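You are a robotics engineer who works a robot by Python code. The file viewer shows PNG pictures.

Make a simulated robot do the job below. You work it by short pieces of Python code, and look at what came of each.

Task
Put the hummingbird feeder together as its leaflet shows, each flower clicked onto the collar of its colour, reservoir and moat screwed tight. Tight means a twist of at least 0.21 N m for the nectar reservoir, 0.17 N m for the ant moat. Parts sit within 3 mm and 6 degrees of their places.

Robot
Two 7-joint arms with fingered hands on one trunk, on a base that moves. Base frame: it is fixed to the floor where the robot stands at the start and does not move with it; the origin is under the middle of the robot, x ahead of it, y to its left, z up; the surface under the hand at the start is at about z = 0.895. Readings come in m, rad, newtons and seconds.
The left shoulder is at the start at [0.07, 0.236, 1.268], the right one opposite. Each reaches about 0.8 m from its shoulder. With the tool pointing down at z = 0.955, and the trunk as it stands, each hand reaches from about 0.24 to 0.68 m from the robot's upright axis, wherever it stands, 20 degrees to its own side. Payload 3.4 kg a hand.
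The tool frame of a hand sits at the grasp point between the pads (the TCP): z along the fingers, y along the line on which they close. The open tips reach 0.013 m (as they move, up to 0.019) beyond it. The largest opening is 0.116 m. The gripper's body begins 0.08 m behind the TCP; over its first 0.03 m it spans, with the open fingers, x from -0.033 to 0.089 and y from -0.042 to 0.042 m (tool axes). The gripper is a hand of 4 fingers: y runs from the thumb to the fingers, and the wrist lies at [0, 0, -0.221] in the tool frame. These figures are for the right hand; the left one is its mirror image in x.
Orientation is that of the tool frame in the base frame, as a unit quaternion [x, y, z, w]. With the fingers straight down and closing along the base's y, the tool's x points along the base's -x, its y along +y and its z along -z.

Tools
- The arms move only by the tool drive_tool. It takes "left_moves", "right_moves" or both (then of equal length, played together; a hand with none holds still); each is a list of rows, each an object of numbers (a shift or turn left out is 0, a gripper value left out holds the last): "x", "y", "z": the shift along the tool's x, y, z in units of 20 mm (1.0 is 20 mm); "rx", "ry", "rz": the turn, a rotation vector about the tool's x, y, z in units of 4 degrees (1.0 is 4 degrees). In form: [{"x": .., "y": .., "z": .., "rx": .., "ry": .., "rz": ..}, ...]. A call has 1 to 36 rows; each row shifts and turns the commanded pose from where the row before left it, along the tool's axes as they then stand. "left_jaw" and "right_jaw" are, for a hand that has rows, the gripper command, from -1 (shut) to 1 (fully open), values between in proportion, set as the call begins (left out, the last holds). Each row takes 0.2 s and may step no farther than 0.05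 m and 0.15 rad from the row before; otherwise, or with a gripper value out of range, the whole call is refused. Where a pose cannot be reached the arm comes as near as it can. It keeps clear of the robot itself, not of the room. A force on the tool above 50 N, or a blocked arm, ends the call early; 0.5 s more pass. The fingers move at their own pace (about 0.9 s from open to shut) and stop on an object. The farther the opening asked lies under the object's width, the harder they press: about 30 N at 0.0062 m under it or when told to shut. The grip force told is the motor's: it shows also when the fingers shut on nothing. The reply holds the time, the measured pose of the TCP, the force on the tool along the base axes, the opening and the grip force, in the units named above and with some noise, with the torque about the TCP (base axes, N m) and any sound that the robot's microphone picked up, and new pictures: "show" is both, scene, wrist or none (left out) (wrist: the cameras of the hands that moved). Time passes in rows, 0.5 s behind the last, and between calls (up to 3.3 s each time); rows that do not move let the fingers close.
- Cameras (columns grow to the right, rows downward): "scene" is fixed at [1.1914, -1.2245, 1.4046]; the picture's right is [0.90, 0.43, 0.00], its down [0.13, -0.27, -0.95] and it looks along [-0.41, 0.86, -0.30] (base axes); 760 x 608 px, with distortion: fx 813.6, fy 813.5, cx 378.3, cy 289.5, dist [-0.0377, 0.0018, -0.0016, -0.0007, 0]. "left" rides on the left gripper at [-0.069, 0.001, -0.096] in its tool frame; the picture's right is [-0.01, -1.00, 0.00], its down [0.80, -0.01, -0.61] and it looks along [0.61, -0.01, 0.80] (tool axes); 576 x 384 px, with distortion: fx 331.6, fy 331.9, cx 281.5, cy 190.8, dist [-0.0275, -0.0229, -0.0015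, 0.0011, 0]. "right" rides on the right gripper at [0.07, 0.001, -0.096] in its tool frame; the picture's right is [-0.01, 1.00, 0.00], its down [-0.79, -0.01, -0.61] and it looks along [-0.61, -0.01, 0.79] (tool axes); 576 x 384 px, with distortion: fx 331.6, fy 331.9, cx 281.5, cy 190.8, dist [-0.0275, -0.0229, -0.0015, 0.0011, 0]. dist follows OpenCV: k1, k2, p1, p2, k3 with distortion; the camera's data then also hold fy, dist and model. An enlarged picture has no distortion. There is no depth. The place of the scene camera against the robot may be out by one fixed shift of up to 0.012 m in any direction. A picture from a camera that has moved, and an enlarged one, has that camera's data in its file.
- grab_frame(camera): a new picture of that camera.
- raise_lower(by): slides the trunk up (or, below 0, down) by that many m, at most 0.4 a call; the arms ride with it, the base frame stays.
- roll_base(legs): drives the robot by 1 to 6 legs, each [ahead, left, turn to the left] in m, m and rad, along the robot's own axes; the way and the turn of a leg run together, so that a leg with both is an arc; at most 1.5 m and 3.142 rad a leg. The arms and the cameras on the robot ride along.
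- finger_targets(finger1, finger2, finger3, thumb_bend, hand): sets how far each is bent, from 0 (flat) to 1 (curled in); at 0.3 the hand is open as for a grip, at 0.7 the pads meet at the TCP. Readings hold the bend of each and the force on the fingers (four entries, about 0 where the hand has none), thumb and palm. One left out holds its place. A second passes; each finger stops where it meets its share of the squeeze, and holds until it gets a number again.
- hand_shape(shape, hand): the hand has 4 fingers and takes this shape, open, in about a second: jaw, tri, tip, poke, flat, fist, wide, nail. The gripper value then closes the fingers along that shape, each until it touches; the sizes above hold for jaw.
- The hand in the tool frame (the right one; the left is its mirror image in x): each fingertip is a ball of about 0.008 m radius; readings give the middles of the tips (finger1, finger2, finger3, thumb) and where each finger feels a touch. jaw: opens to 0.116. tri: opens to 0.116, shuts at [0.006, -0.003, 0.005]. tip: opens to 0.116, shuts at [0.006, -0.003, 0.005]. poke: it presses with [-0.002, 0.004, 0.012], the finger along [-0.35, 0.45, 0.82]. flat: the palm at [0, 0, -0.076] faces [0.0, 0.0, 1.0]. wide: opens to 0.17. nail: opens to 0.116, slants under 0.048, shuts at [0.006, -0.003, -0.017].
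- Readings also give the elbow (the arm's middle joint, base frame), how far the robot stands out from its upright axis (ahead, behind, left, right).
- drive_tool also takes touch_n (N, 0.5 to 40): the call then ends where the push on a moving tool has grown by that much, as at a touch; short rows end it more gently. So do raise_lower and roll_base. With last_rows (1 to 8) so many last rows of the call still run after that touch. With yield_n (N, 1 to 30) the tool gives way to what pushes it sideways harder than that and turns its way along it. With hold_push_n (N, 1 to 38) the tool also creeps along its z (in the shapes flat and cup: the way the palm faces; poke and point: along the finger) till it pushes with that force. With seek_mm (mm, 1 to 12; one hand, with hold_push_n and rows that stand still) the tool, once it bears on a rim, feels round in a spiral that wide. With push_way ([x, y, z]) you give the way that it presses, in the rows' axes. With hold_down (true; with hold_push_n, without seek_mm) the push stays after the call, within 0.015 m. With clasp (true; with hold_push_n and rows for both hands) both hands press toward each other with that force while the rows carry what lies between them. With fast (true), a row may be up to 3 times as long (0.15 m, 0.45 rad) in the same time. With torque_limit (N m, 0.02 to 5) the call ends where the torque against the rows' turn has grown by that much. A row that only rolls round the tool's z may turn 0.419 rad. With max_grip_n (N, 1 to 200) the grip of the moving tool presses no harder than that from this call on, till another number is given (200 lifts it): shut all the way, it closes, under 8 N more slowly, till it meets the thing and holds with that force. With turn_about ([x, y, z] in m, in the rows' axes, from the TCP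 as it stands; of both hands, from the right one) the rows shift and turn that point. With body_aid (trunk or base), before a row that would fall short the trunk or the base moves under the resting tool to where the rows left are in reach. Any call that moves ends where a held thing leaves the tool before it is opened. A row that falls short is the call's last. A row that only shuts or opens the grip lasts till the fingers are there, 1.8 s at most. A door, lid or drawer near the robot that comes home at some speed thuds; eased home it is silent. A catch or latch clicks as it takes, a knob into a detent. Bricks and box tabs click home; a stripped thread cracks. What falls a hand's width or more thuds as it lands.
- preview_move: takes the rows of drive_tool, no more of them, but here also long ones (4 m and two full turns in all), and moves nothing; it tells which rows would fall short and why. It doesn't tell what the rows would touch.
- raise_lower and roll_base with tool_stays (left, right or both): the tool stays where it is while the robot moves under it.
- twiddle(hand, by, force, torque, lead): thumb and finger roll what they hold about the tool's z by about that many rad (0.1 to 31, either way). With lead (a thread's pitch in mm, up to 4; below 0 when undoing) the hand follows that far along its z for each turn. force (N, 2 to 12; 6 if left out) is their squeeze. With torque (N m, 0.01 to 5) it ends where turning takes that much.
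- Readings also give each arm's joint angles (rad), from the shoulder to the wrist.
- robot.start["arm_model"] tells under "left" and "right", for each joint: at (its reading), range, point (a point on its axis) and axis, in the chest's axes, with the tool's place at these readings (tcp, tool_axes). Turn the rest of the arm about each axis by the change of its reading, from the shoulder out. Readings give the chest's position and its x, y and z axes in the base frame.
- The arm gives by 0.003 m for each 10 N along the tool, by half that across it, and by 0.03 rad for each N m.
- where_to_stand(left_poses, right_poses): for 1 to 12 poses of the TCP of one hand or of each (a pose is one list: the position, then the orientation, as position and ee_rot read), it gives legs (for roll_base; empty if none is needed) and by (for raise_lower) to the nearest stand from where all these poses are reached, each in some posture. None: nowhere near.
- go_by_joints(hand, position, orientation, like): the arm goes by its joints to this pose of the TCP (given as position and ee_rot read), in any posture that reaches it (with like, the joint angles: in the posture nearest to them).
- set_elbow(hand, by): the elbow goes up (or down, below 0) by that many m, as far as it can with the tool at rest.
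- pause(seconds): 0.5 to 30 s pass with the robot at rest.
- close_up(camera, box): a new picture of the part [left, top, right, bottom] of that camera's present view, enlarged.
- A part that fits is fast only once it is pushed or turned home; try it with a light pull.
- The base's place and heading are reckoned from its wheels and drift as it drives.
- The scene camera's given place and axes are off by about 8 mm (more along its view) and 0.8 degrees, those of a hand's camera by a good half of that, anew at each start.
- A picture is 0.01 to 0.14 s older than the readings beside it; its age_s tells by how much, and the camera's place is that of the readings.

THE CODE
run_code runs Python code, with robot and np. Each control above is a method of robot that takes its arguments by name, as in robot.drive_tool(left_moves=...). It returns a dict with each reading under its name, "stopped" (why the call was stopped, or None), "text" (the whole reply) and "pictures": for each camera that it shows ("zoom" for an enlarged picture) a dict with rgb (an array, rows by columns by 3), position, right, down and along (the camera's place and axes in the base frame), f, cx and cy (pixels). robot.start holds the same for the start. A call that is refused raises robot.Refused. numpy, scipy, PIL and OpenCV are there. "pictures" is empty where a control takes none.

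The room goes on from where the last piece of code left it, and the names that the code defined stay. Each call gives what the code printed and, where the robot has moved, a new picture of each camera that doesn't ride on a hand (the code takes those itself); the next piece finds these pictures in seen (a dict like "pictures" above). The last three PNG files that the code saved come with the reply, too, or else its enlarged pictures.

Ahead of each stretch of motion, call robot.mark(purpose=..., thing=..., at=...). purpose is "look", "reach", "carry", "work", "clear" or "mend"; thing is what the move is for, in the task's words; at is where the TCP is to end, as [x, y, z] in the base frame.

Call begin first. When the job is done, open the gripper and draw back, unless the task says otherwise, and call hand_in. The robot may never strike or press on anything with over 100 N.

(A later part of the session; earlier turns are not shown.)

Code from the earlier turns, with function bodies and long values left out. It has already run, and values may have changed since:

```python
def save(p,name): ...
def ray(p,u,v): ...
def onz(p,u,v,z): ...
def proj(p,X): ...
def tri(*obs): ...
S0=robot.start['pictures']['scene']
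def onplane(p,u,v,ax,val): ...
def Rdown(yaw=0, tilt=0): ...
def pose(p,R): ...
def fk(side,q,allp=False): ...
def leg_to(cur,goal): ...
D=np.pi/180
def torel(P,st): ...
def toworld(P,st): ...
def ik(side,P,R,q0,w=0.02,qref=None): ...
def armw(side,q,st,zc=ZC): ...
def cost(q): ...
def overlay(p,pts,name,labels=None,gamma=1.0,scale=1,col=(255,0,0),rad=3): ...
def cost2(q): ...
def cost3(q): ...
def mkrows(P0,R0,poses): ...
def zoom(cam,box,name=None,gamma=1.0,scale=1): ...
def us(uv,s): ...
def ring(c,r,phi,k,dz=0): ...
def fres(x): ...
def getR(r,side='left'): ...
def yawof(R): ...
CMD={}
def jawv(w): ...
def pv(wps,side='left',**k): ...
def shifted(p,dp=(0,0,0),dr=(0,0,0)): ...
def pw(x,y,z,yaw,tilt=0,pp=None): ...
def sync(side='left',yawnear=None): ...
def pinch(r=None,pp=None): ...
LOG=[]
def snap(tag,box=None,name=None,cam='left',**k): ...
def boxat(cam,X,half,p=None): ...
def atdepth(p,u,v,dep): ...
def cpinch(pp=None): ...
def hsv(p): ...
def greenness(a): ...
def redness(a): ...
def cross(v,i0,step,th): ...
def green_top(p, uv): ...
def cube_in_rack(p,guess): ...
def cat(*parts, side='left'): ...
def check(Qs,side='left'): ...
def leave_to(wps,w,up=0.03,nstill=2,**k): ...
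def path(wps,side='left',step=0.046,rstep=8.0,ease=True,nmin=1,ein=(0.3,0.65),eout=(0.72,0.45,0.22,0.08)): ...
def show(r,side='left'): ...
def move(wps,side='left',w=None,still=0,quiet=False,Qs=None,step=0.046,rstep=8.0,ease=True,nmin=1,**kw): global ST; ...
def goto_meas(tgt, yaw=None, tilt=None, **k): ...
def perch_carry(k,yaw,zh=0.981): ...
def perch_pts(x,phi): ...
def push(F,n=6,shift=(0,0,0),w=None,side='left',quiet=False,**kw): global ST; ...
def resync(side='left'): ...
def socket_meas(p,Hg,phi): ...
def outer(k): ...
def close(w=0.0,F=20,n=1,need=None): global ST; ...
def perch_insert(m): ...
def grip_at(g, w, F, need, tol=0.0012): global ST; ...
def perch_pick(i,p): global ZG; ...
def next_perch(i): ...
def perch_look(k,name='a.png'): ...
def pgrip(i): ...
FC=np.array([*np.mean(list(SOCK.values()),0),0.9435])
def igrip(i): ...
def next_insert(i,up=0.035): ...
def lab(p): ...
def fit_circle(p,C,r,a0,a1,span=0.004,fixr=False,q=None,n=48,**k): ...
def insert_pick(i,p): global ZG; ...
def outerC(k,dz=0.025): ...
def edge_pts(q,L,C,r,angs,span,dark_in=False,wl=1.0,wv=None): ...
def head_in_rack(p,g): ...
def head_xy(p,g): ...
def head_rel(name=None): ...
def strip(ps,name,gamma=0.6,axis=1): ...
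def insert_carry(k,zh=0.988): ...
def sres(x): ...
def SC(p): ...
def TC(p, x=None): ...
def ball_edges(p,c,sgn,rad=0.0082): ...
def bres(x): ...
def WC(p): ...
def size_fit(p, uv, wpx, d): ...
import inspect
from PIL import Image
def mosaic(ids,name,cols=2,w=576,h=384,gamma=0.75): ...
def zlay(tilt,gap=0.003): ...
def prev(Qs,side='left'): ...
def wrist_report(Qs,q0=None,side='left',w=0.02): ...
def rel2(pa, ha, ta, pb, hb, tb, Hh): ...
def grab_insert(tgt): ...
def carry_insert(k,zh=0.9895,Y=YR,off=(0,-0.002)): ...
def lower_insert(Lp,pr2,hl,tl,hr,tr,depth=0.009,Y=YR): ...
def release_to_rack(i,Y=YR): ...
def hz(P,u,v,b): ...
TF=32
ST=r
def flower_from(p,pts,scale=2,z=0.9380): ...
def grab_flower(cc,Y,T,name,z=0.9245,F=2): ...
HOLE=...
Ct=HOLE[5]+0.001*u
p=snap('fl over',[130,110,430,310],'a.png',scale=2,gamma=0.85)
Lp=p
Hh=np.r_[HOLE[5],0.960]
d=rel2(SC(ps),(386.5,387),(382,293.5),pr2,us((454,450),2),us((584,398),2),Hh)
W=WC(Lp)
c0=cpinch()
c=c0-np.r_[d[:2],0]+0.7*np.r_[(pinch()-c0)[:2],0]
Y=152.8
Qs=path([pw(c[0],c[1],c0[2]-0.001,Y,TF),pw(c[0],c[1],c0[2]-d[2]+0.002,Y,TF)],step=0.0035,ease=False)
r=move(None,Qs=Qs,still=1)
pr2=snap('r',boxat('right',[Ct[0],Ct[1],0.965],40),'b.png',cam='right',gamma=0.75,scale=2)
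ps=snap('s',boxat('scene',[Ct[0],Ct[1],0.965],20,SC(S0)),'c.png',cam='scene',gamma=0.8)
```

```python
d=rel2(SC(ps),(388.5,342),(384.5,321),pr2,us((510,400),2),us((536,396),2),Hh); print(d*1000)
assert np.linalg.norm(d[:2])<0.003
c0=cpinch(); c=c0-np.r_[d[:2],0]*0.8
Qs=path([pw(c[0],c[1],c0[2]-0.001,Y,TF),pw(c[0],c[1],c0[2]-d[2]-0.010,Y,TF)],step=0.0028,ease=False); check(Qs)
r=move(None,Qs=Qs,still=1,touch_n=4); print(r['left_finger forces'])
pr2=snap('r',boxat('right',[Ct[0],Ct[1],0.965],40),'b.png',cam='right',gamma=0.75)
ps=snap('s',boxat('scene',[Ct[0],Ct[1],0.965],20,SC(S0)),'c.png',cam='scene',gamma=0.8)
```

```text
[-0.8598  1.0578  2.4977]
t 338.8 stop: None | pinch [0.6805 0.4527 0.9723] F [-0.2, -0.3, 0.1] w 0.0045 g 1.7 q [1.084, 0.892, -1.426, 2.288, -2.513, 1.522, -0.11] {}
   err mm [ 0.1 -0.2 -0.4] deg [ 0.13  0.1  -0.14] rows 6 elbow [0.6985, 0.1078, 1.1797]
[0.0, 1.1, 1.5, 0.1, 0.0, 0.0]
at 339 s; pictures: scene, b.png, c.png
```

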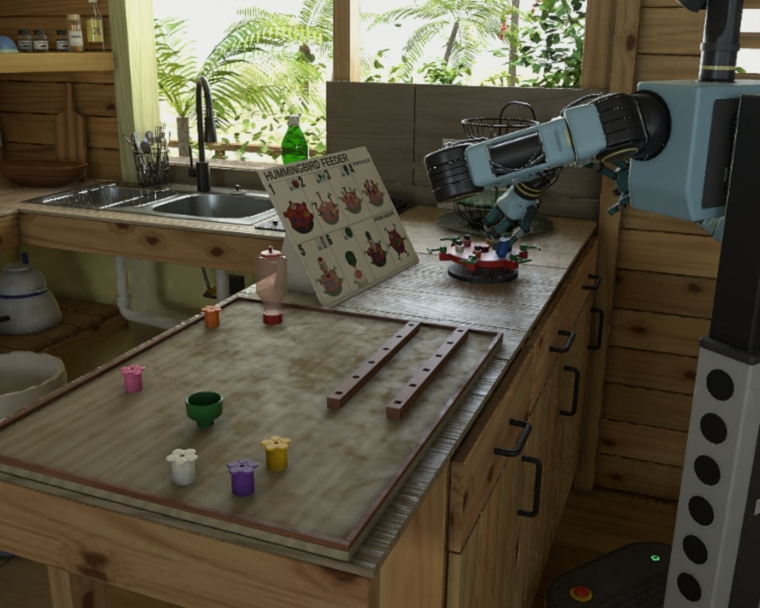

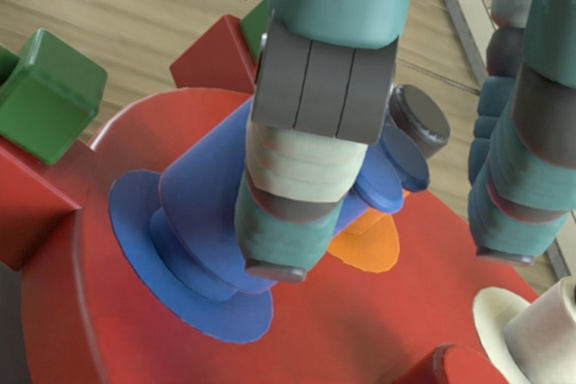

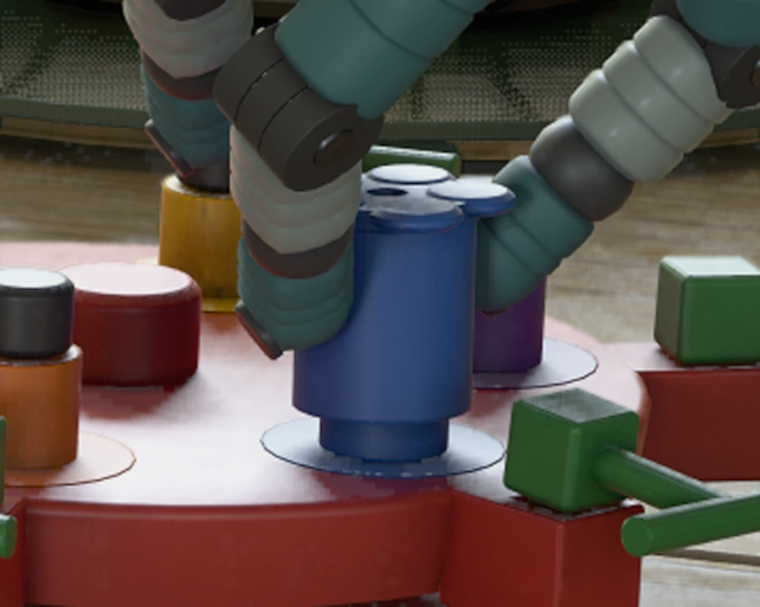

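```python
robot.mark(purpose='work',thing='press blue flower home',at=[float(v) for v in CMD['left']['P']-[0,0,0.007]])
r=close(0.0,22,n=1,need=10)
r=push(12,n=7); print(r['left_finger forces']); print([l for l in r['text'].split('\n') if 'sound' in l or 'click' in l])
pr2=snap('r',boxat('right',[Ct[0],Ct[1],0.965],40),'b.png',cam='right',gamma=0.75)
ps=snap('s',boxat('scene',[Ct[0],Ct[1],0.965],20,SC(S0)),'c.png',cam='scene',gamma=0.8)
```

```text
t 339.6 stop: None | pinch [0.6805 0.4529 0.9723] F [0.1, -0.1, 0.3] w 0.0036 g 22.3 q [1.084, 0.892, -1.426, 2.288, -2.515, 1.522, -0.11] {'left_mean force': [0.04, 0.33, -0.03]}
   tips [[-0.0188, 0.0073, 0.0043], [0.0188, 0.0187, 0.0043], [0.0195, -0.0163, 0.0037], [-0.0195, -0.0016, 0.0032]] [0.0, 19.4, 19.5, 0.1, 0.0, 0.1]
t 341.1 stop: None | pinch [0.6799 0.4531 0.9639] F [1.4, 0.8, 11.2] w 0.0037 g 22.2 q [1.068, 0.887, -1.436, 2.271, -2.536, 1.504, -0.108] {'left_mean force': [0.47, 0.23, 6.38], 'heard': 'snap'}
   moved mm [-0.6  0.1 -8.4]
[0.0, 22.8, 22.9, 0.0, 0.0, 0.0]
[]
at 341 s; pictures: scene, b.png, c.png
```

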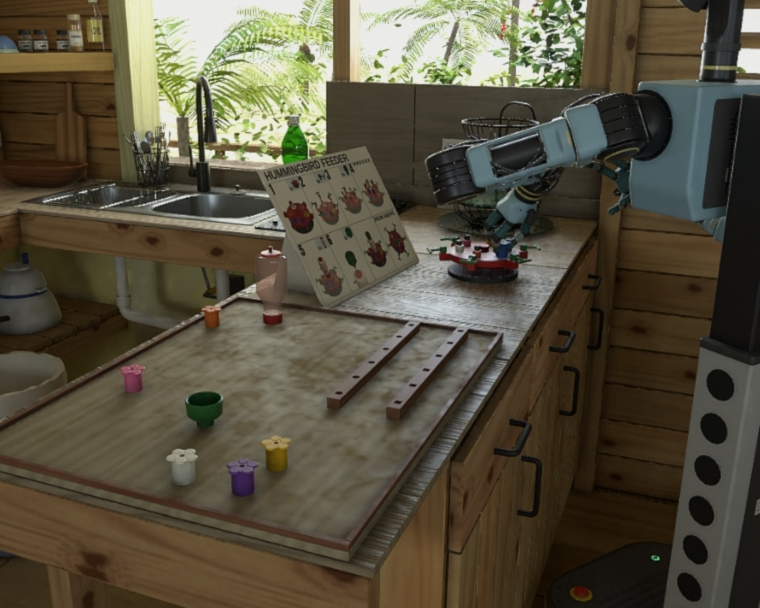

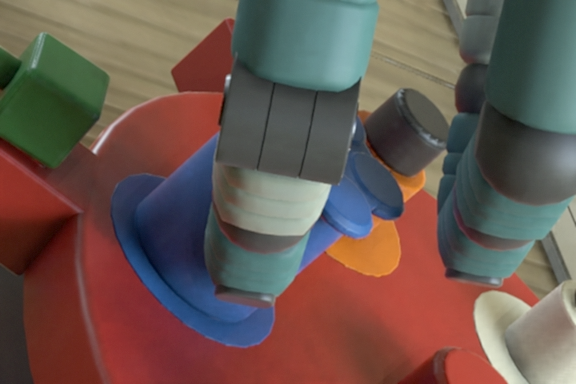

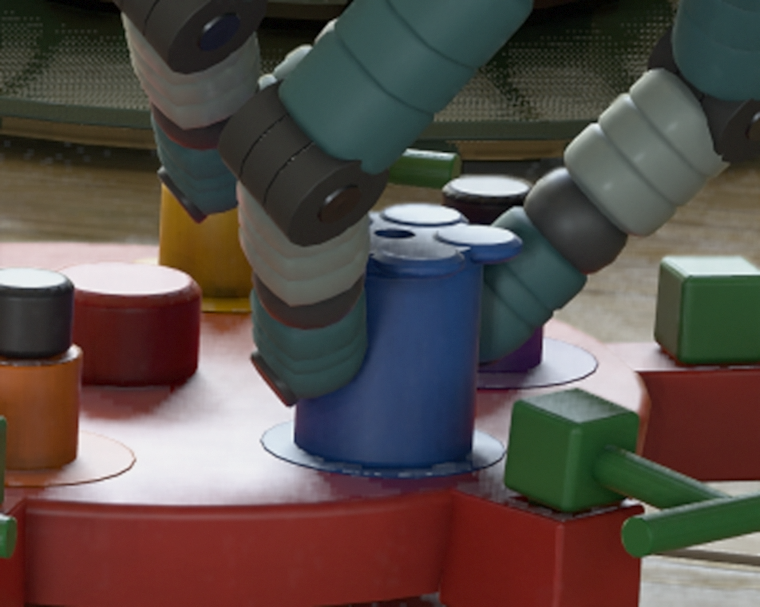

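```python
def pull(F=3,n=4):
    global ST
    c=CMD['left']; before=np.array(ST['left_position']); f0=ST['left_contact_force'][2]
    r=robot.drive_tool(left_moves=[{}]*n,hold_push_n=F,push_way=[float(v) for v in c['R'].inv().apply([0,0,1])]); ST=r
    d=np.array(r['left_position'])-before; show(r); print('   moved mm',d*1000)
    return r,d
r,d=pull(3,4)
ps=snap('s',boxat('scene',[Ct[0],Ct[1],0.965],20,SC(S0)),'c.png',cam='scene',gamma=0.8)
```

```text
t 342.4 stop: None | pinch [0.6792 0.453  0.9709] F [0.3, -1.2, 0.7] w 0.0037 g 22.0 q [1.077, 0.89, -1.428, 2.281, -2.52, 1.517, -0.112] {'left_mean force': [0.39, 0.26, 1.97], 'heard': 'pop'}
   moved mm [-0.8 -0.1  7. ]
at 342 s; pictures: scene, c.png
```

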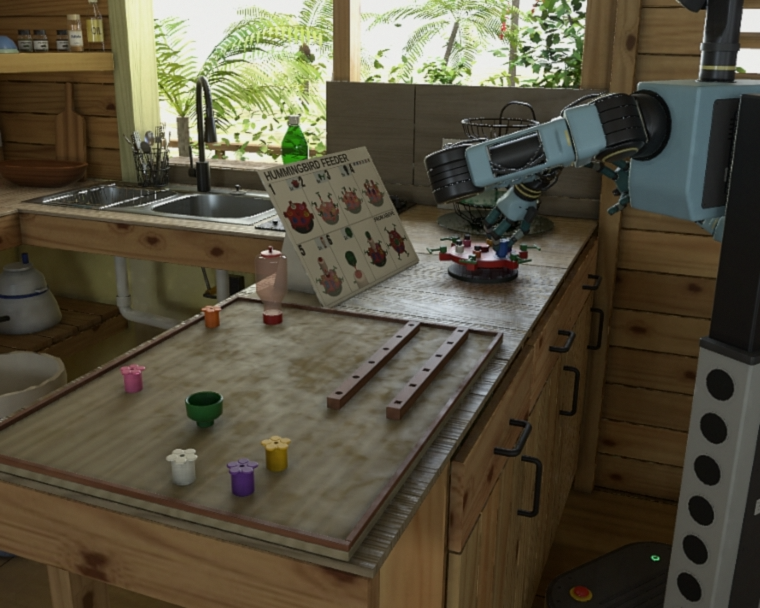

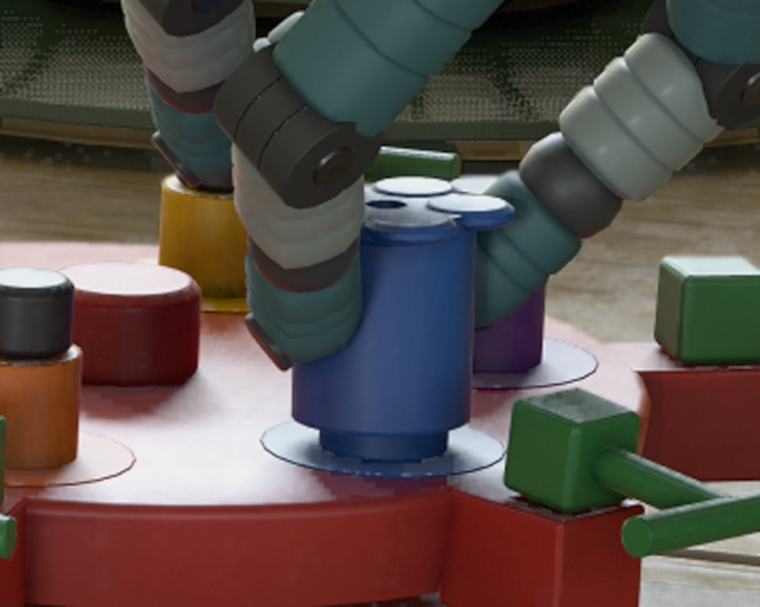

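```python
sync('left',Y); c=cpinch(); print(CMD['left']['yaw'],CMD['left']['tilt'])
robot.mark(purpose='mend',thing='press blue flower home again',at=[float(v) for v in CMD['left']['P']-[0,0,0.007]])
Qs=cat(([pw(c[0]+0.0005,c[1],0.988,Y,TF)],dict(step=0.005,ease=False)),('still',1),([pw(c[0]+0.0005,c[1],0.970,Y,TF)],dict(step=0.004,ease=False)))
r=move(None,Qs=Qs,touch_n=8); 
if r['stopped']: sync('left',Y)
else:
    r=push(20,n=7); print(r['left_finger forces'])
ps=snap('s',boxat('scene',[Ct[0],Ct[1],0.965],20,SC(S0)),'c.png',cam='scene',gamma=0.8)
pr2=snap('r',boxat('right',[Ct[0],Ct[1],0.955],30),'b.png',cam='right',gamma=0.75)
```

```text
152.79050404712123 32.02432219485514
t 344.9 stop: None | pinch [0.681  0.4543 0.9683] F [-0.3, 0.1, -0.3] w 0.0036 g 22.0 q [1.072, 0.885, -1.428, 2.278, -2.527, 1.517, -0.11] {}
   err mm [ 1.3  1.3 -1.7] deg [ 0.03  0.01 -0.01] rows 10 elbow [0.6948, 0.1121, 1.1803]
t 346.5 stop: None | pinch [0.6813 0.4539 0.963 ] F [-1.3, -1.2, 18.7] w 0.0044 g 22.4 q [1.059, 0.881, -1.435, 2.264, -2.545, 1.503, -0.11] {'left_mean force': [-0.53, -0.85, 14.27], 'heard': 'snap'}
   moved mm [ 0.3 -0.4 -5.3]
[0.1, 24.7, 23.7, 0.0, 0.0, 0.0]
at 347 s; pictures: scene, c.png, b.png
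```

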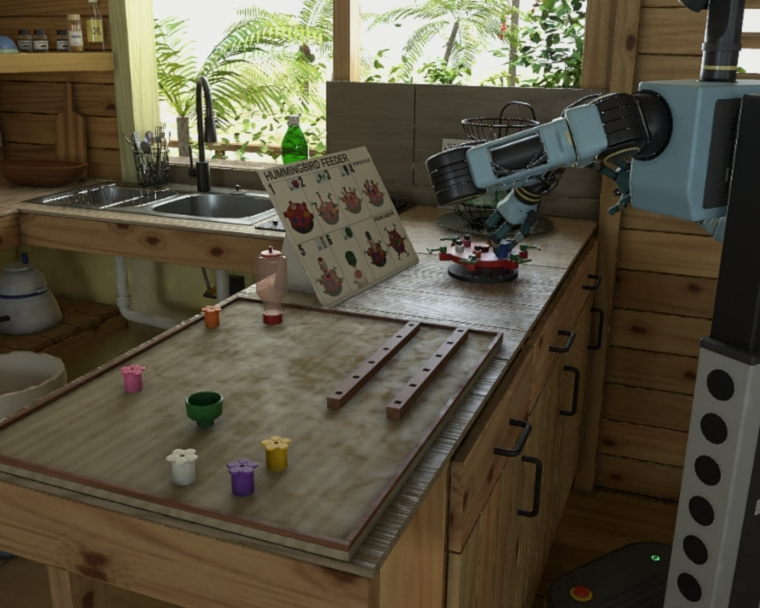

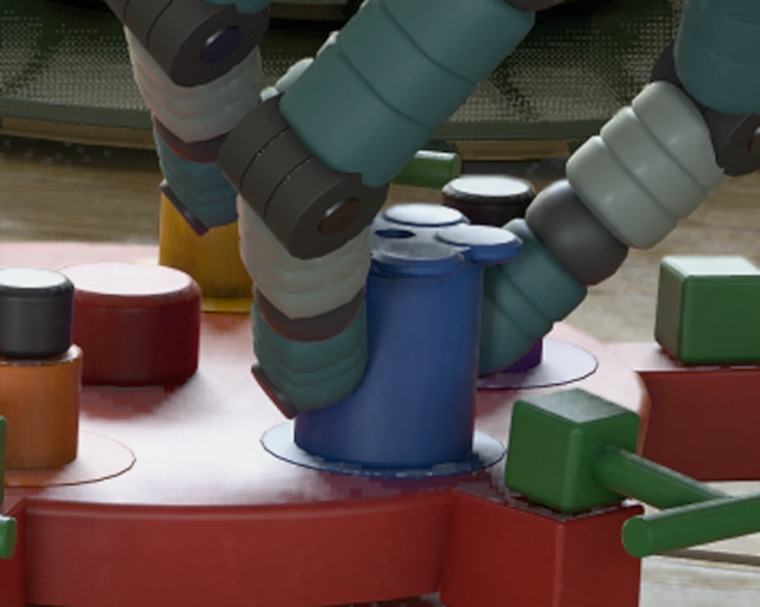

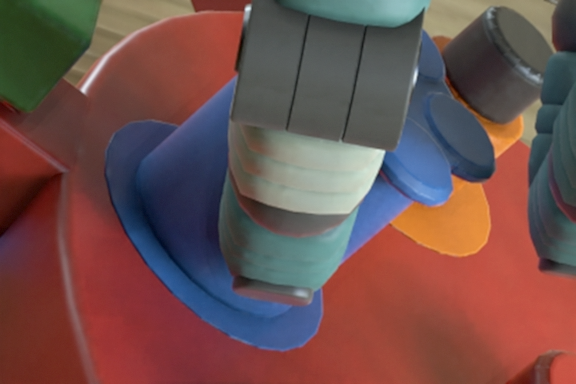

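```python
def upstep(dz,n=2,still=2):
    global ST
    c=CMD['left']; rows=mkrows(c['P'],c['R'],[(c['P']+[0,0,dz*(i+1)/n],c['R']) for i in range(n)])+[{}]*still
    r=robot.drive_tool(left_moves=rows); ST=r; c['P']=c['P']+[0,0,dz]
    print('dz',round(dz*1000,1),'z',pinch()[2].round(4),'F',r['left_contact_force'],r.get('left_mean force'),r.get('heard'),r['stopped']); return r
robot.mark(purpose='work',thing='light pull on blue flower',at=[float(v) for v in CMD['left']['P']+[0,0,0.003]])
r=upstep(0.006)
for i in range(5):
    f=0.5*(r['left_contact_force'][2]+r['left_mean force'][2])
    if f<-1.2 or r.get('heard'): break
    r=upstep(min(0.003,max(0.0008,(f+2)*0.0004)),n=1)
ps=snap('s',boxat('scene',[Ct[0],Ct[1],0.965],20,SC(S0)),'c.png',cam='scene',gamma=0.8)
```

```text
dz 6.0 z 0.9631 F [0.6, 0.8, 5.2] [0.64, -0.01, 5.51] None None
dz 2.9 z 0.964 F [1.7, 0.8, -3.3] [1.84, 0.8, -1.53] None None
at 348 s; pictures: scene, c.png
```

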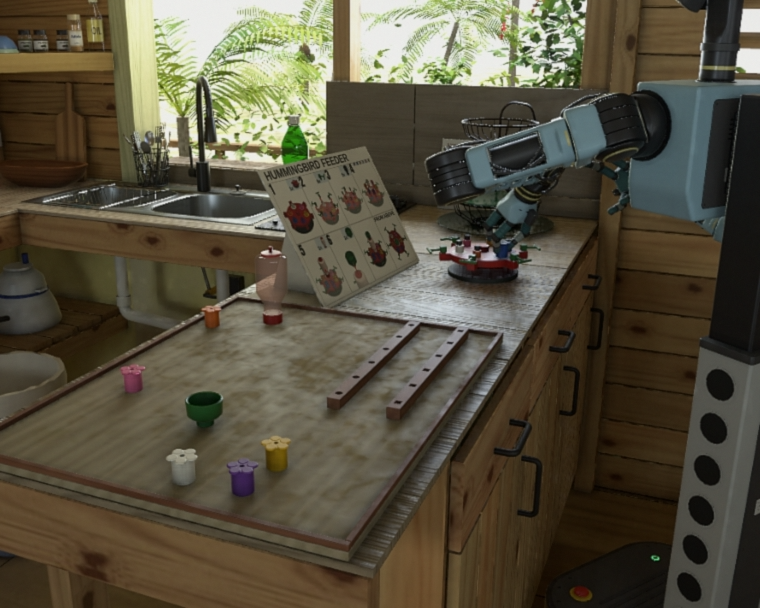

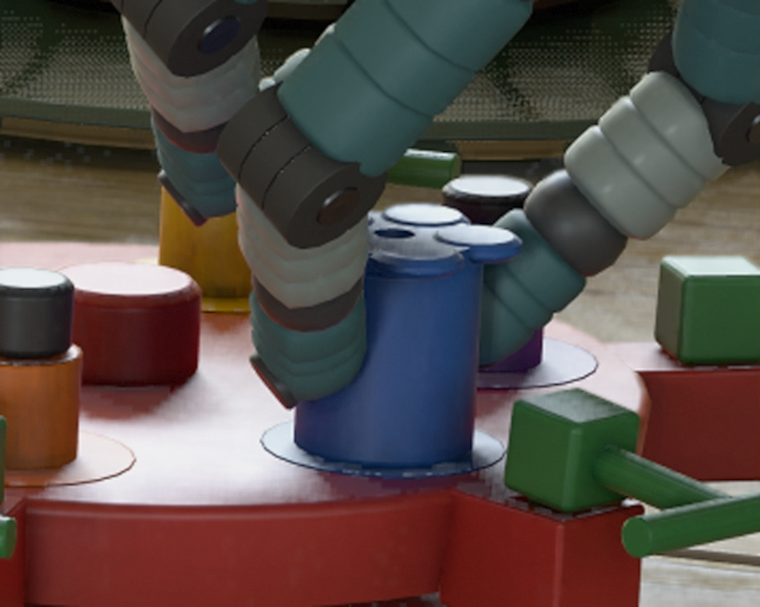

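```python
from scipy.spatial.transform import Rotation as Rot
def tochest(stand,P,R,cz=1.269):
    Rz=Rot.from_euler('z',stand[2]); o=np.array([stand[0],stand[1],cz])+Rz.apply([0.0065,0,0])
    return Rz.inv().apply(np.asarray(P)-o),(Rz.inv()*R).as_matrix()
q=np.array(ST['left_joint angles']); st=ST['robot x, y, heading']
print(ik('left',*tochest(st,ST['left_position'],getR(ST,'left')),q), q)
FP=dict(pink=(0.3805,-0.385),white=(0.615,-0.557),purple=(0.6935,-0.545),yellow=(0.698,-0.480),orange=(0.3158,-0.107))
KK=dict(pink=2,white=3,purple=0,yellow=1,orange=4)
plan=dict(pink=(217,116,38),yellow=(246,140.6,35),orange=(160,102.4,35),purple=(226,129.4,35),white=(248,114.6,35))
rg=np.array(robot.start['arm_model']['left']['range'])
for hd in [115,125,135]:
    Rz=Rot.from_euler('z',hd*D); sh=Rz.apply([0.0736,0.236,0]); stand=(1.16,-0.03-sh[1],hd*D); print('heading',hd,np.round(stand,3),'shoulder x',round(1.16+sh[0],3))
    for n,(Y1,Y2,T) in plan.items():
        out=[]
        for (xy,z,Yy) in [(FP[n],0.927,Y1),(HOLE[KK[n]],0.995,Y2)]:
            w=pw(xy[0],xy[1],z,Yy,T); best=None
            for q0 in [q,np.array([1.0,1.9,-1.5,1.2,-2.1,0.9,-0.2]),np.array([1.2,0.5,-1.2,0.8,-2.0,1.2,0.0])]:
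                s,e=ik('left',*tochest(stand,w[:3],Rdown(Yy,T)),q0)
                if best is None or e<best[1]: best=(s,e)
            out.append((best[0].round(2),round(float(best[1]),3)))
        print('  ',n,*out)
```

```text
(array([ 1.0585,  0.8855, -1.4356,  2.2641, -2.5412,  1.4999, -0.112 ]), np.float64(4.143337677481178e-06)) [ 1.063  0.885 -1.431  2.274 -2.539  1.51  -0.106]
heading 115 [1.16  0.003 2.007] shoulder x 0.915
   pink (array([ 1.5 ,  2.1 , -2.22,  0.95, -1.7 ,  0.51, -0.62]), 0.001) (array([ 1.27,  0.74, -1.34,  1.15, -2.09,  0.91, -1.05]), 0.0)
   yellow (array([ 0.21,  1.96, -2.5 ,  1.76, -0.85, -0.47, -0.15]), 0.001) (array([ 1.36,  0.44, -1.44,  0.94, -2.27,  1.16, -0.5 ]), 0.0)
   orange (array([ 1.67,  1.88, -2.16,  1.07, -1.27,  0.52, -1.69]), 0.002) (array([ 1.28,  1.07, -1.44,  1.64, -1.97,  0.89, -1.12]), 0.0)
   purple (array([-0.53,  1.42, -2.29,  1.4 , -0.85, -1.06,  0.15]), 0.001) (array([ 1.32,  0.62, -1.44,  1.34, -2.3 ,  1.19, -0.49]), 0.0)
   white (array([ 1.35,  2.57, -2.32,  1.16, -1.69,  0.51, -0.36]), 0.001) (array([ 1.22,  0.93, -1.31,  1.4 , -2.06,  0.97, -1.04]), 0.0)
heading 125 [1.16  0.045 2.182] shoulder x 0.924
   pink (array([ 1.28,  1.83, -2.18,  0.88, -1.46,  0.44, -0.68]), 0.001) (array([ 1.3 ,  0.56, -1.37,  1.11, -2.08,  0.9 , -1.1 ]), 0.0)
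   yellow (array([ 1.  ,  2.57, -2.29,  1.74, -2.3 ,  0.41,  0.41]), 0.001) (array([ 1.38,  0.26, -1.47,  0.9 , -2.27,  1.14, -0.53]), 0.0)
   orange (array([ 1.05,  1.63, -1.69,  0.99, -1.  ,  0.47, -1.82]), 0.002) (array([ 1.21,  0.89, -1.33,  1.61, -2.  ,  0.96, -1.2 ]), 0.0)
   purple (array([ 1.04,  2.45, -2.52,  1.38, -2.34, -0.11,  0.22]), 0.001) (array([ 1.34,  0.45, -1.47,  1.31, -2.29,  1.17, -0.51]), 0.0)
   white (array([ 1.52,  2.47, -2.14,  1.12, -1.88,  0.67, -0.44]), 0.0) (array([ 1.26,  0.76, -1.35,  1.36, -2.06,  0.98, -1.08]), 0.0)
heading 135 [1.16  0.085 2.356] shoulder x 0.941
   pink (array([ 0.79,  1.58, -1.66,  0.72, -1.33,  0.47, -0.83]), 0.001) (array([ 1.31,  0.38, -1.39,  1.03, -2.06,  0.9 , -1.18]), 0.0)
   yellow (array([ 1.22,  2.53, -2.12,  1.7 , -2.21,  0.62,  0.07]), 0.0) (array([ 1.38,  0.08, -1.49,  0.83, -2.25,  1.11, -0.59]), 0.0)
   orange (array([ 0.7 ,  1.37, -1.03,  0.84, -1.32,  0.64, -1.82]), 0.001) (array([ 1.24,  0.72, -1.35,  1.55, -1.99,  0.97, -1.28]), 0.0)
   purple (array([ 0.85,  2.21, -2.39,  1.35, -2.07, -0.16,  0.07]), 0.001) (array([ 1.35,  0.29, -1.5 ,  1.27, -2.28,  1.15, -0.56]), 0.0)
   white (array([ 1.49,  2.22, -2.15,  1.05, -1.81,  0.66, -0.45]), 0.0) (array([ 1.28,  0.58, -1.37,  1.29, -2.04,  0.97, -1.16]), 0.0)
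at 348 s; pictures: none, as the robot has not moved
```

```python
def release_flower(name,Y,T,up=0.05):
    c=cpinch(); u=np.array([np.cos(Y*D),np.sin(Y*D),0])
    Q1=cat(('still',2),([pw(*(c+[0,0,0.018]-0.002*u),Y,T),pw(*(c+[0,0,up]-0.015*u),Y,T)],dict(step=0.012,ease=False))); check(Q1)
    robot.mark(purpose='clear',thing=name+' flower',at=[float(v) for v in Q1[-1][:3]])
    return move(None,Qs=Q1,w=0.049,max_grip_n=200)
r=release_flower('blue',Y,TF,0.055)
pr=snap('r',boxat('right',[FC[0],FC[1],0.95],85),'b.png',cam='right',gamma=0.8); PRE_R=pr
p=snap('l',None,'a.png'); PRE_L=p
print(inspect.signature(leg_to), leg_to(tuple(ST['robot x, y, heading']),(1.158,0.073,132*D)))
```

```text
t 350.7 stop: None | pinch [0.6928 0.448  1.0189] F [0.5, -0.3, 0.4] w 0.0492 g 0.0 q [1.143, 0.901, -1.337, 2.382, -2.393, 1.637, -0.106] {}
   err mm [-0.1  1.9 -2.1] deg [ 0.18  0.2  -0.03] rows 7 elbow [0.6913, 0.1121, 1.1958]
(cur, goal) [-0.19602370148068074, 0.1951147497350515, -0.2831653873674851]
at 351 s; pictures: scene, b.png, a.png
```

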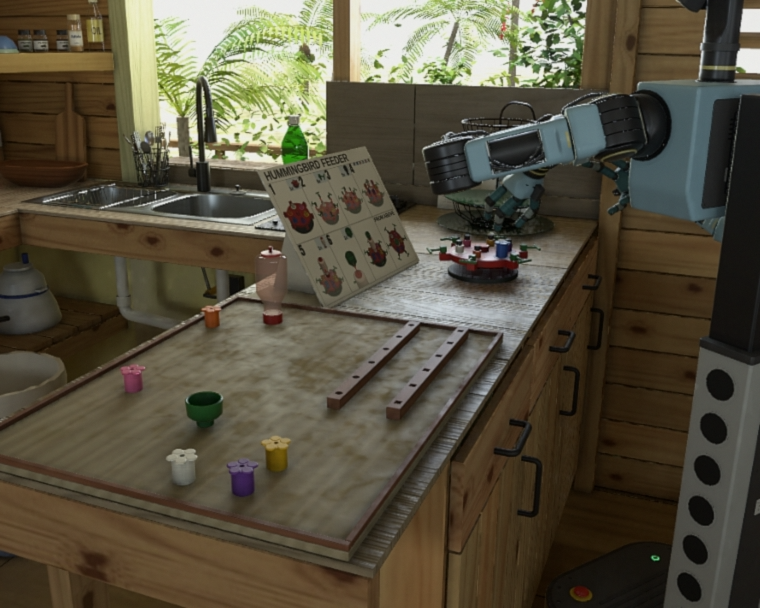

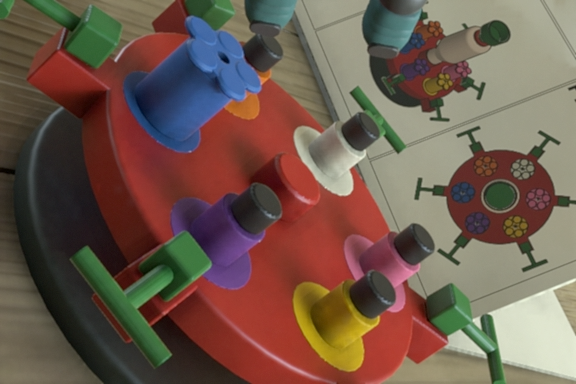

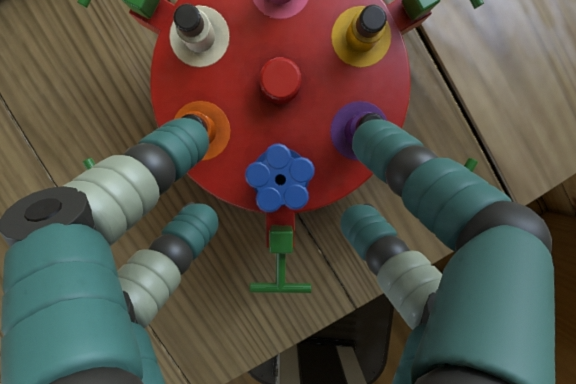

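```python
p=snap('top',[160,50,400,210],'a.png',scale=2); PRE_LZ=p
```

```text
at 351 s; pictures: a.png
```

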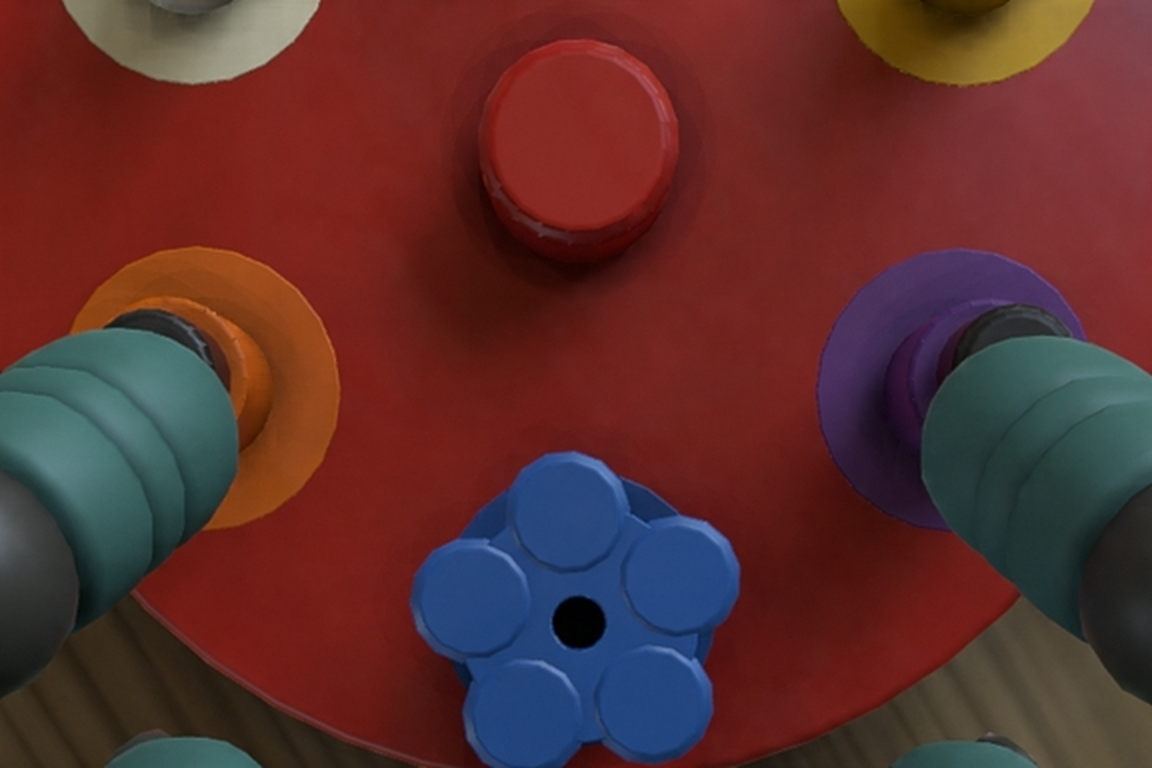

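```python
robot.mark(purpose='reach',thing='pink flower',at=[0.38,-0.385,0.93])
leg=leg_to(tuple(ST['robot x, y, heading']),(1.158,0.073,132*D))
r=robot.roll_base(legs=[leg]); ST=r; show(r); print(r['robot x, y, heading'],r['chest position'],r['right_position'],r['right_elbow'],r['left_elbow'])
sync('left',137); print(CMD['left']['yaw'],CMD['left']['tilt'])
pr=snap('r',None,'b.png',cam='right')
```

```text
t 353.4 stop: None | pinch [0.7626 0.2976 1.0187] F [-0.2, -0.2, -0.7] w 0.0492 g 0.0 q [1.143, 0.901, -1.337, 2.381, -2.393, 1.637, -0.108] {}
[1.152, 0.0782, 2.3] [1.1525, 0.0811, 1.2676] [0.9709, 0.4236, 1.1019] [1.3093, 0.3603, 1.0025] [0.666, -0.0274, 1.1949]
136.37083869171312 32.15096314987993
at 353 s; pictures: scene, b.png
```

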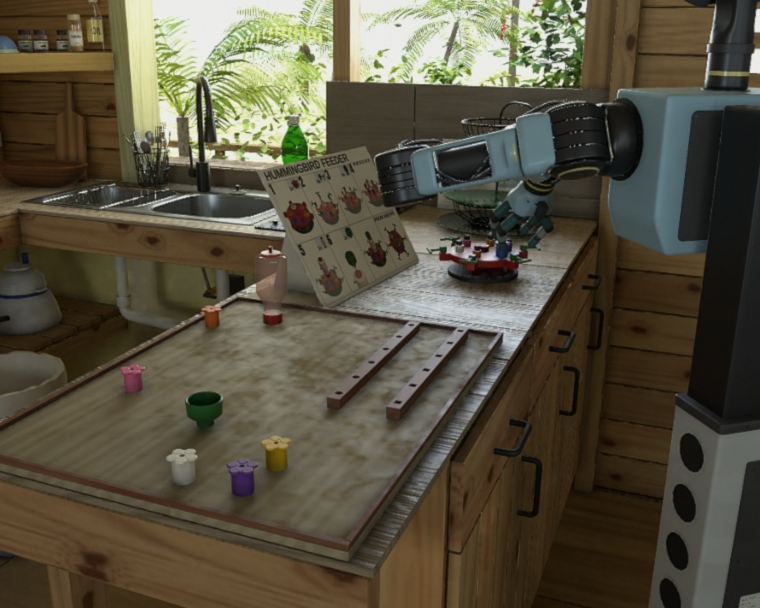

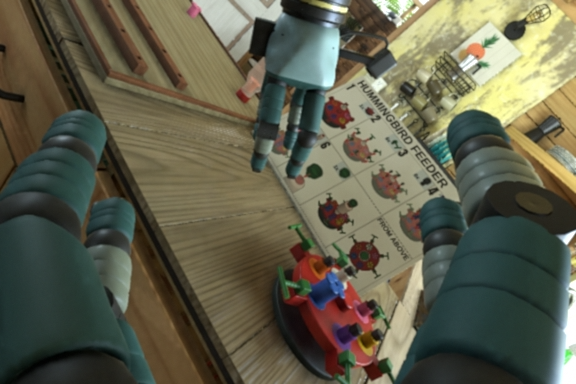

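```python
p=snap('l',None,'a.png'); Lp=p
pr=snap('r',boxat('right',[FC[0],FC[1],0.95],70),'b.png',cam='right',gamma=0.8,scale=2)
def marks(p,pts,name,scale=1,gamma=0.8):
    from PIL import ImageDraw
    im=Image.fromarray((255*(p['rgb']/255.)**gamma).astype(np.uint8)); im=im.resize((im.width*scale,im.height*scale),Image.BICUBIC); dr=ImageDraw.Draw(im)
    for X in pts:
        u,v=(np.array(proj(p,X))+0.5)*scale-0.5; dr.line([u-7,v,u+7,v],fill=(0,255,255)); dr.line([u,v-7,u,v+7],fill=(0,255,255))
    im.save(name)
pts=[np.r_[HOLE[k],0.972] for k in range(5)]+[np.r_[HOLE[5],0.978]]
marks(pr,pts,'b.png',2); marks(PRE_R,pts,'c.png',2)
```

```text
at 353 s; pictures: a.png, b.png, c.png
```

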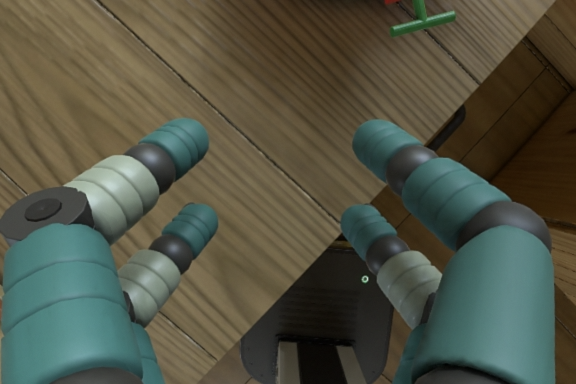

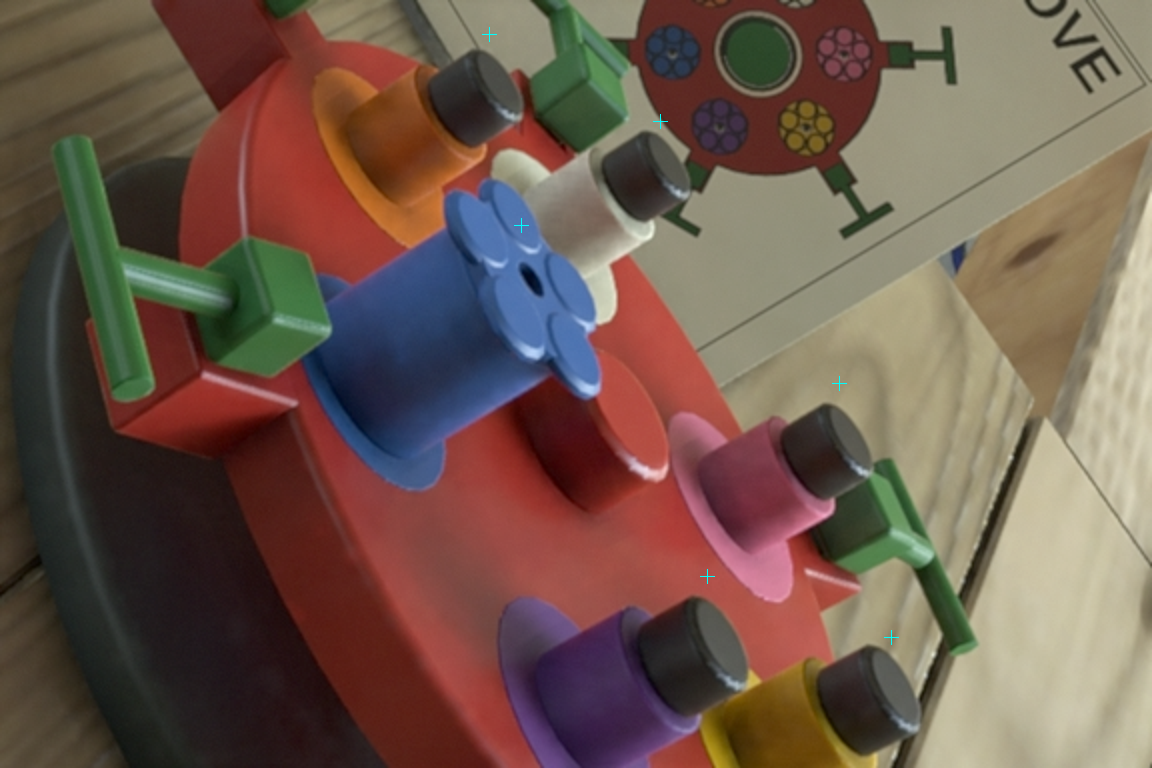

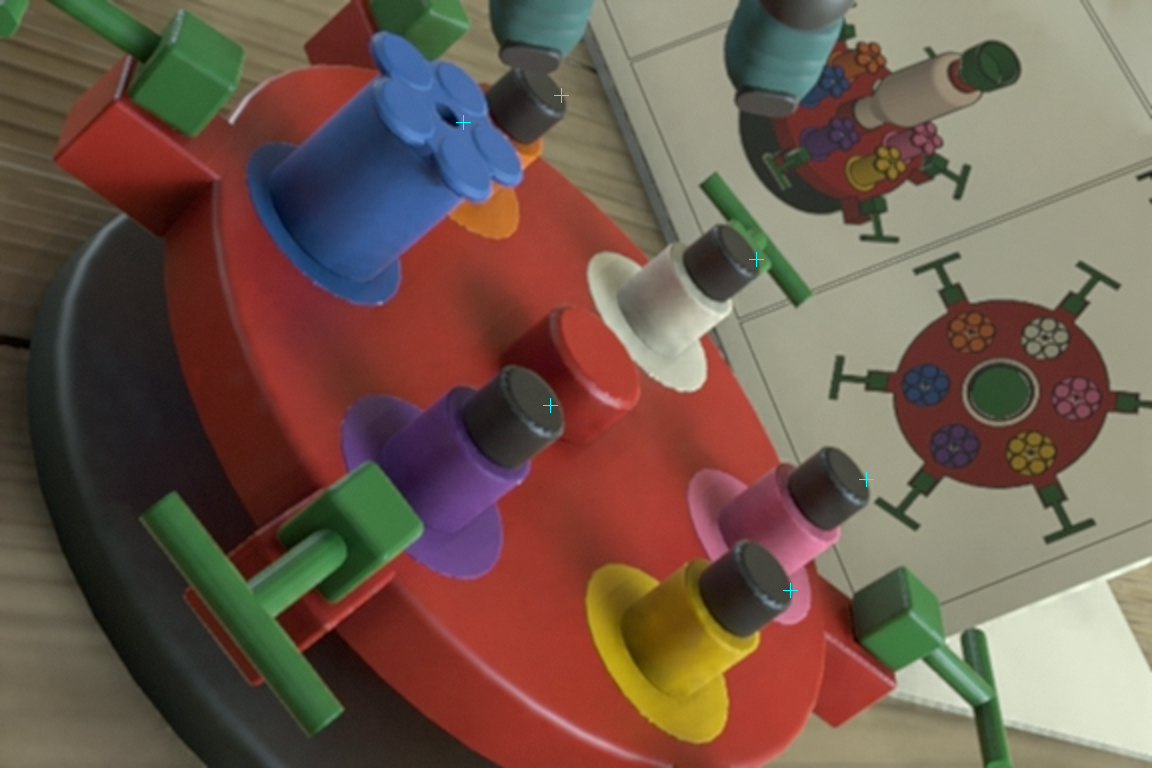

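```python
import cv2
W0=WC(PRE_L); W1=WC(Lp)
print('before',[onz(W0,*uv,0.951).round(4) for uv in [(250,288),(281,288),(312,289)]])
print('after ',[onz(W1,*uv,0.951).round(4) for uv in [(391.5,31),(423,23),(455.5,15)]])
def ortho(W,x0,x1,y0,y1,z,res=0.0005):
    xs=np.arange(x0,x1,res); ys=np.arange(y1,y0,-res); X,Yg=np.meshgrid(xs,ys)
    P=np.stack([X,Yg,np.full_like(X,z)],-1)-np.array(W['position'])
    a=P@np.array(W['along']); x=P@np.array(W['right'])/a; y=P@np.array(W['down'])/a
    if W['f']<400:
        k1,k2,p1,p2=-0.0275,-0.0229,-0.0015,0.0011; r2=x*x+y*y; s=1+k1*r2+k2*r2*r2
        x,y=x*s+2*p1*x*y+p2*(r2+2*x*x), y*s+p1*(r2+2*y*y)+2*p2*x*y
    return cv2.remap(W['rgb'],(W['f']*x+W['cx']).astype(np.float32),(W['f']*y+W['cy']).astype(np.float32),cv2.INTER_LINEAR)
A=ortho(W0,0.62,0.86,0.28,0.52,0.896); B=ortho(W1,0.62,0.86,0.28,0.52,0.896)
Image.fromarray(np.hstack([A,B])).save('a.png')
p=snap('l',[370,0,480,73],'b.png')
ps=snap('s',boxat('scene',pinch()+[0,0,0.01],40,SC(S0)),cam='scene')
tips=np.array(ST['left_position'])+getR(ST,'left').apply(np.array(ST['left_fingertips'])); marks(SC(ps),tips,'c.png')
```

```text
before [array([0.7339, 0.4061, 0.951 ]), array([0.7427, 0.4236, 0.951 ]), array([0.7522, 0.4408, 0.951 ])]
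after  [array([0.7342, 0.4143, 0.951 ]), array([0.7434, 0.4313, 0.951 ]), array([0.7531, 0.449 , 0.951 ])]
at 353 s; pictures: a.png, b.png, c.png
```

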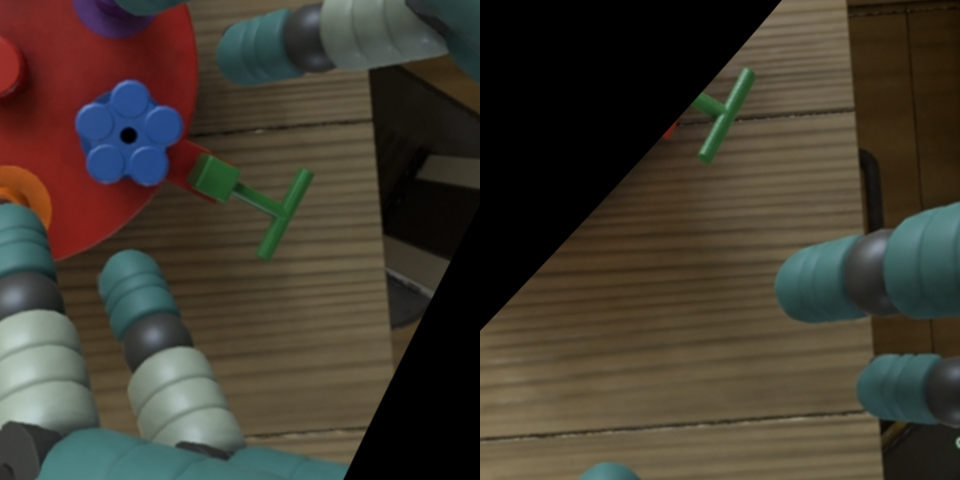

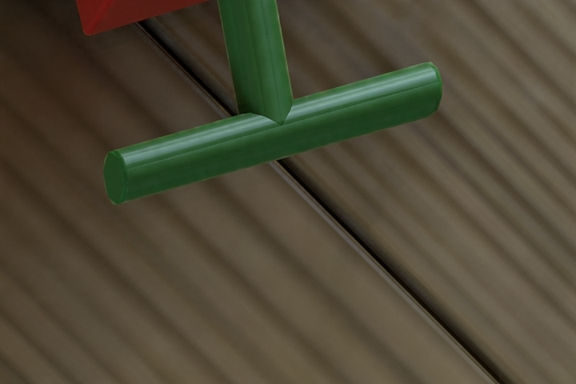

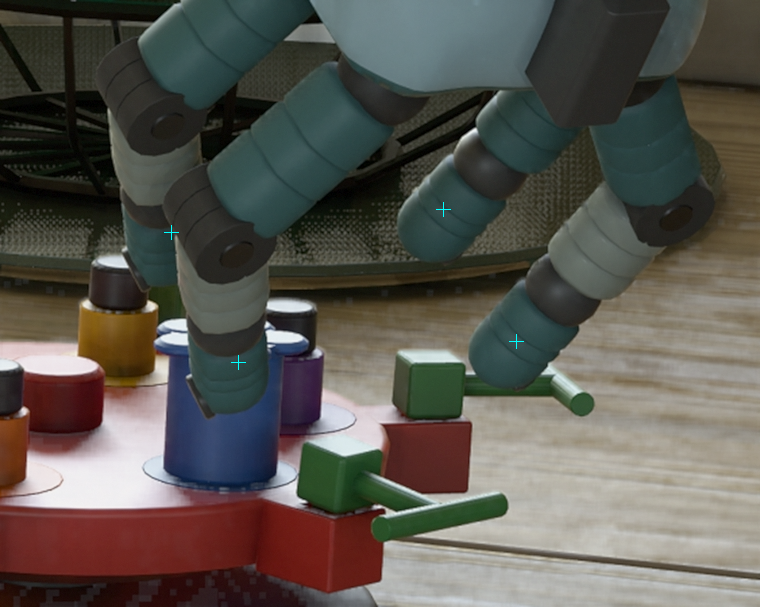

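```python
SH=np.array([0.001,0.0055]); HOLE={k:v+SH for k,v in HOLE.items()}; FC=np.array(FC); FC[:2]+=SH
FP={n:np.array(v)+SH for n,v in FP.items()}; RES=np.array([0.404,-0.041])+SH; MOAT=np.array([0.549,-0.429])+SH
TF=38
def hover_pose(n,Y,T=38):
    u=np.array([np.cos(Y*D),np.sin(Y*D)]); xy=FP[n]-0.008*u; return pw(xy[0],xy[1],0.966,Y,T)
wps=[pw(0.58,0.10,1.02,168,36),pw(0.50,-0.17,1.0,198,38),hover_pose('pink',217)]
Qs=path(wps); print(len(Qs),prev(Qs)[:200]); check(Qs)
robot.mark(purpose='reach',thing='pink flower',at=[float(v) for v in Qs[-1][:3]])
r=move(None,Qs=Qs,still=2)
p=snap('fl hover',[190,140,370,260],'a.png',scale=2); Lp=p
```

```text
22 every row is in reach
left fingertips at the last pose, as now bent (base frame): [[0.384, -0.419, 0.989], [0.409, -0.402, 0.966], [0.369, -0.349, 0.966], [0.346, -0.368, 0.99]]
t 359.0 stop: None | pinch [ 0.3881 -0.3765  0.9659] F [-0.4, 0.0, -0.7] w 0.0492 g 0.1 q [1.063, 1.85, -1.765, 1.018, -1.627, 0.572, -0.649] {'left_mean force': [0.3, -0.06, 0.05]}
   err mm [ 0.1 -1.9 -0.1] deg [ 0.27 -0.24  0.08] rows 24 elbow [0.7597, -0.2394, 1.2845]
at 359 s; pictures: scene, a.png
```

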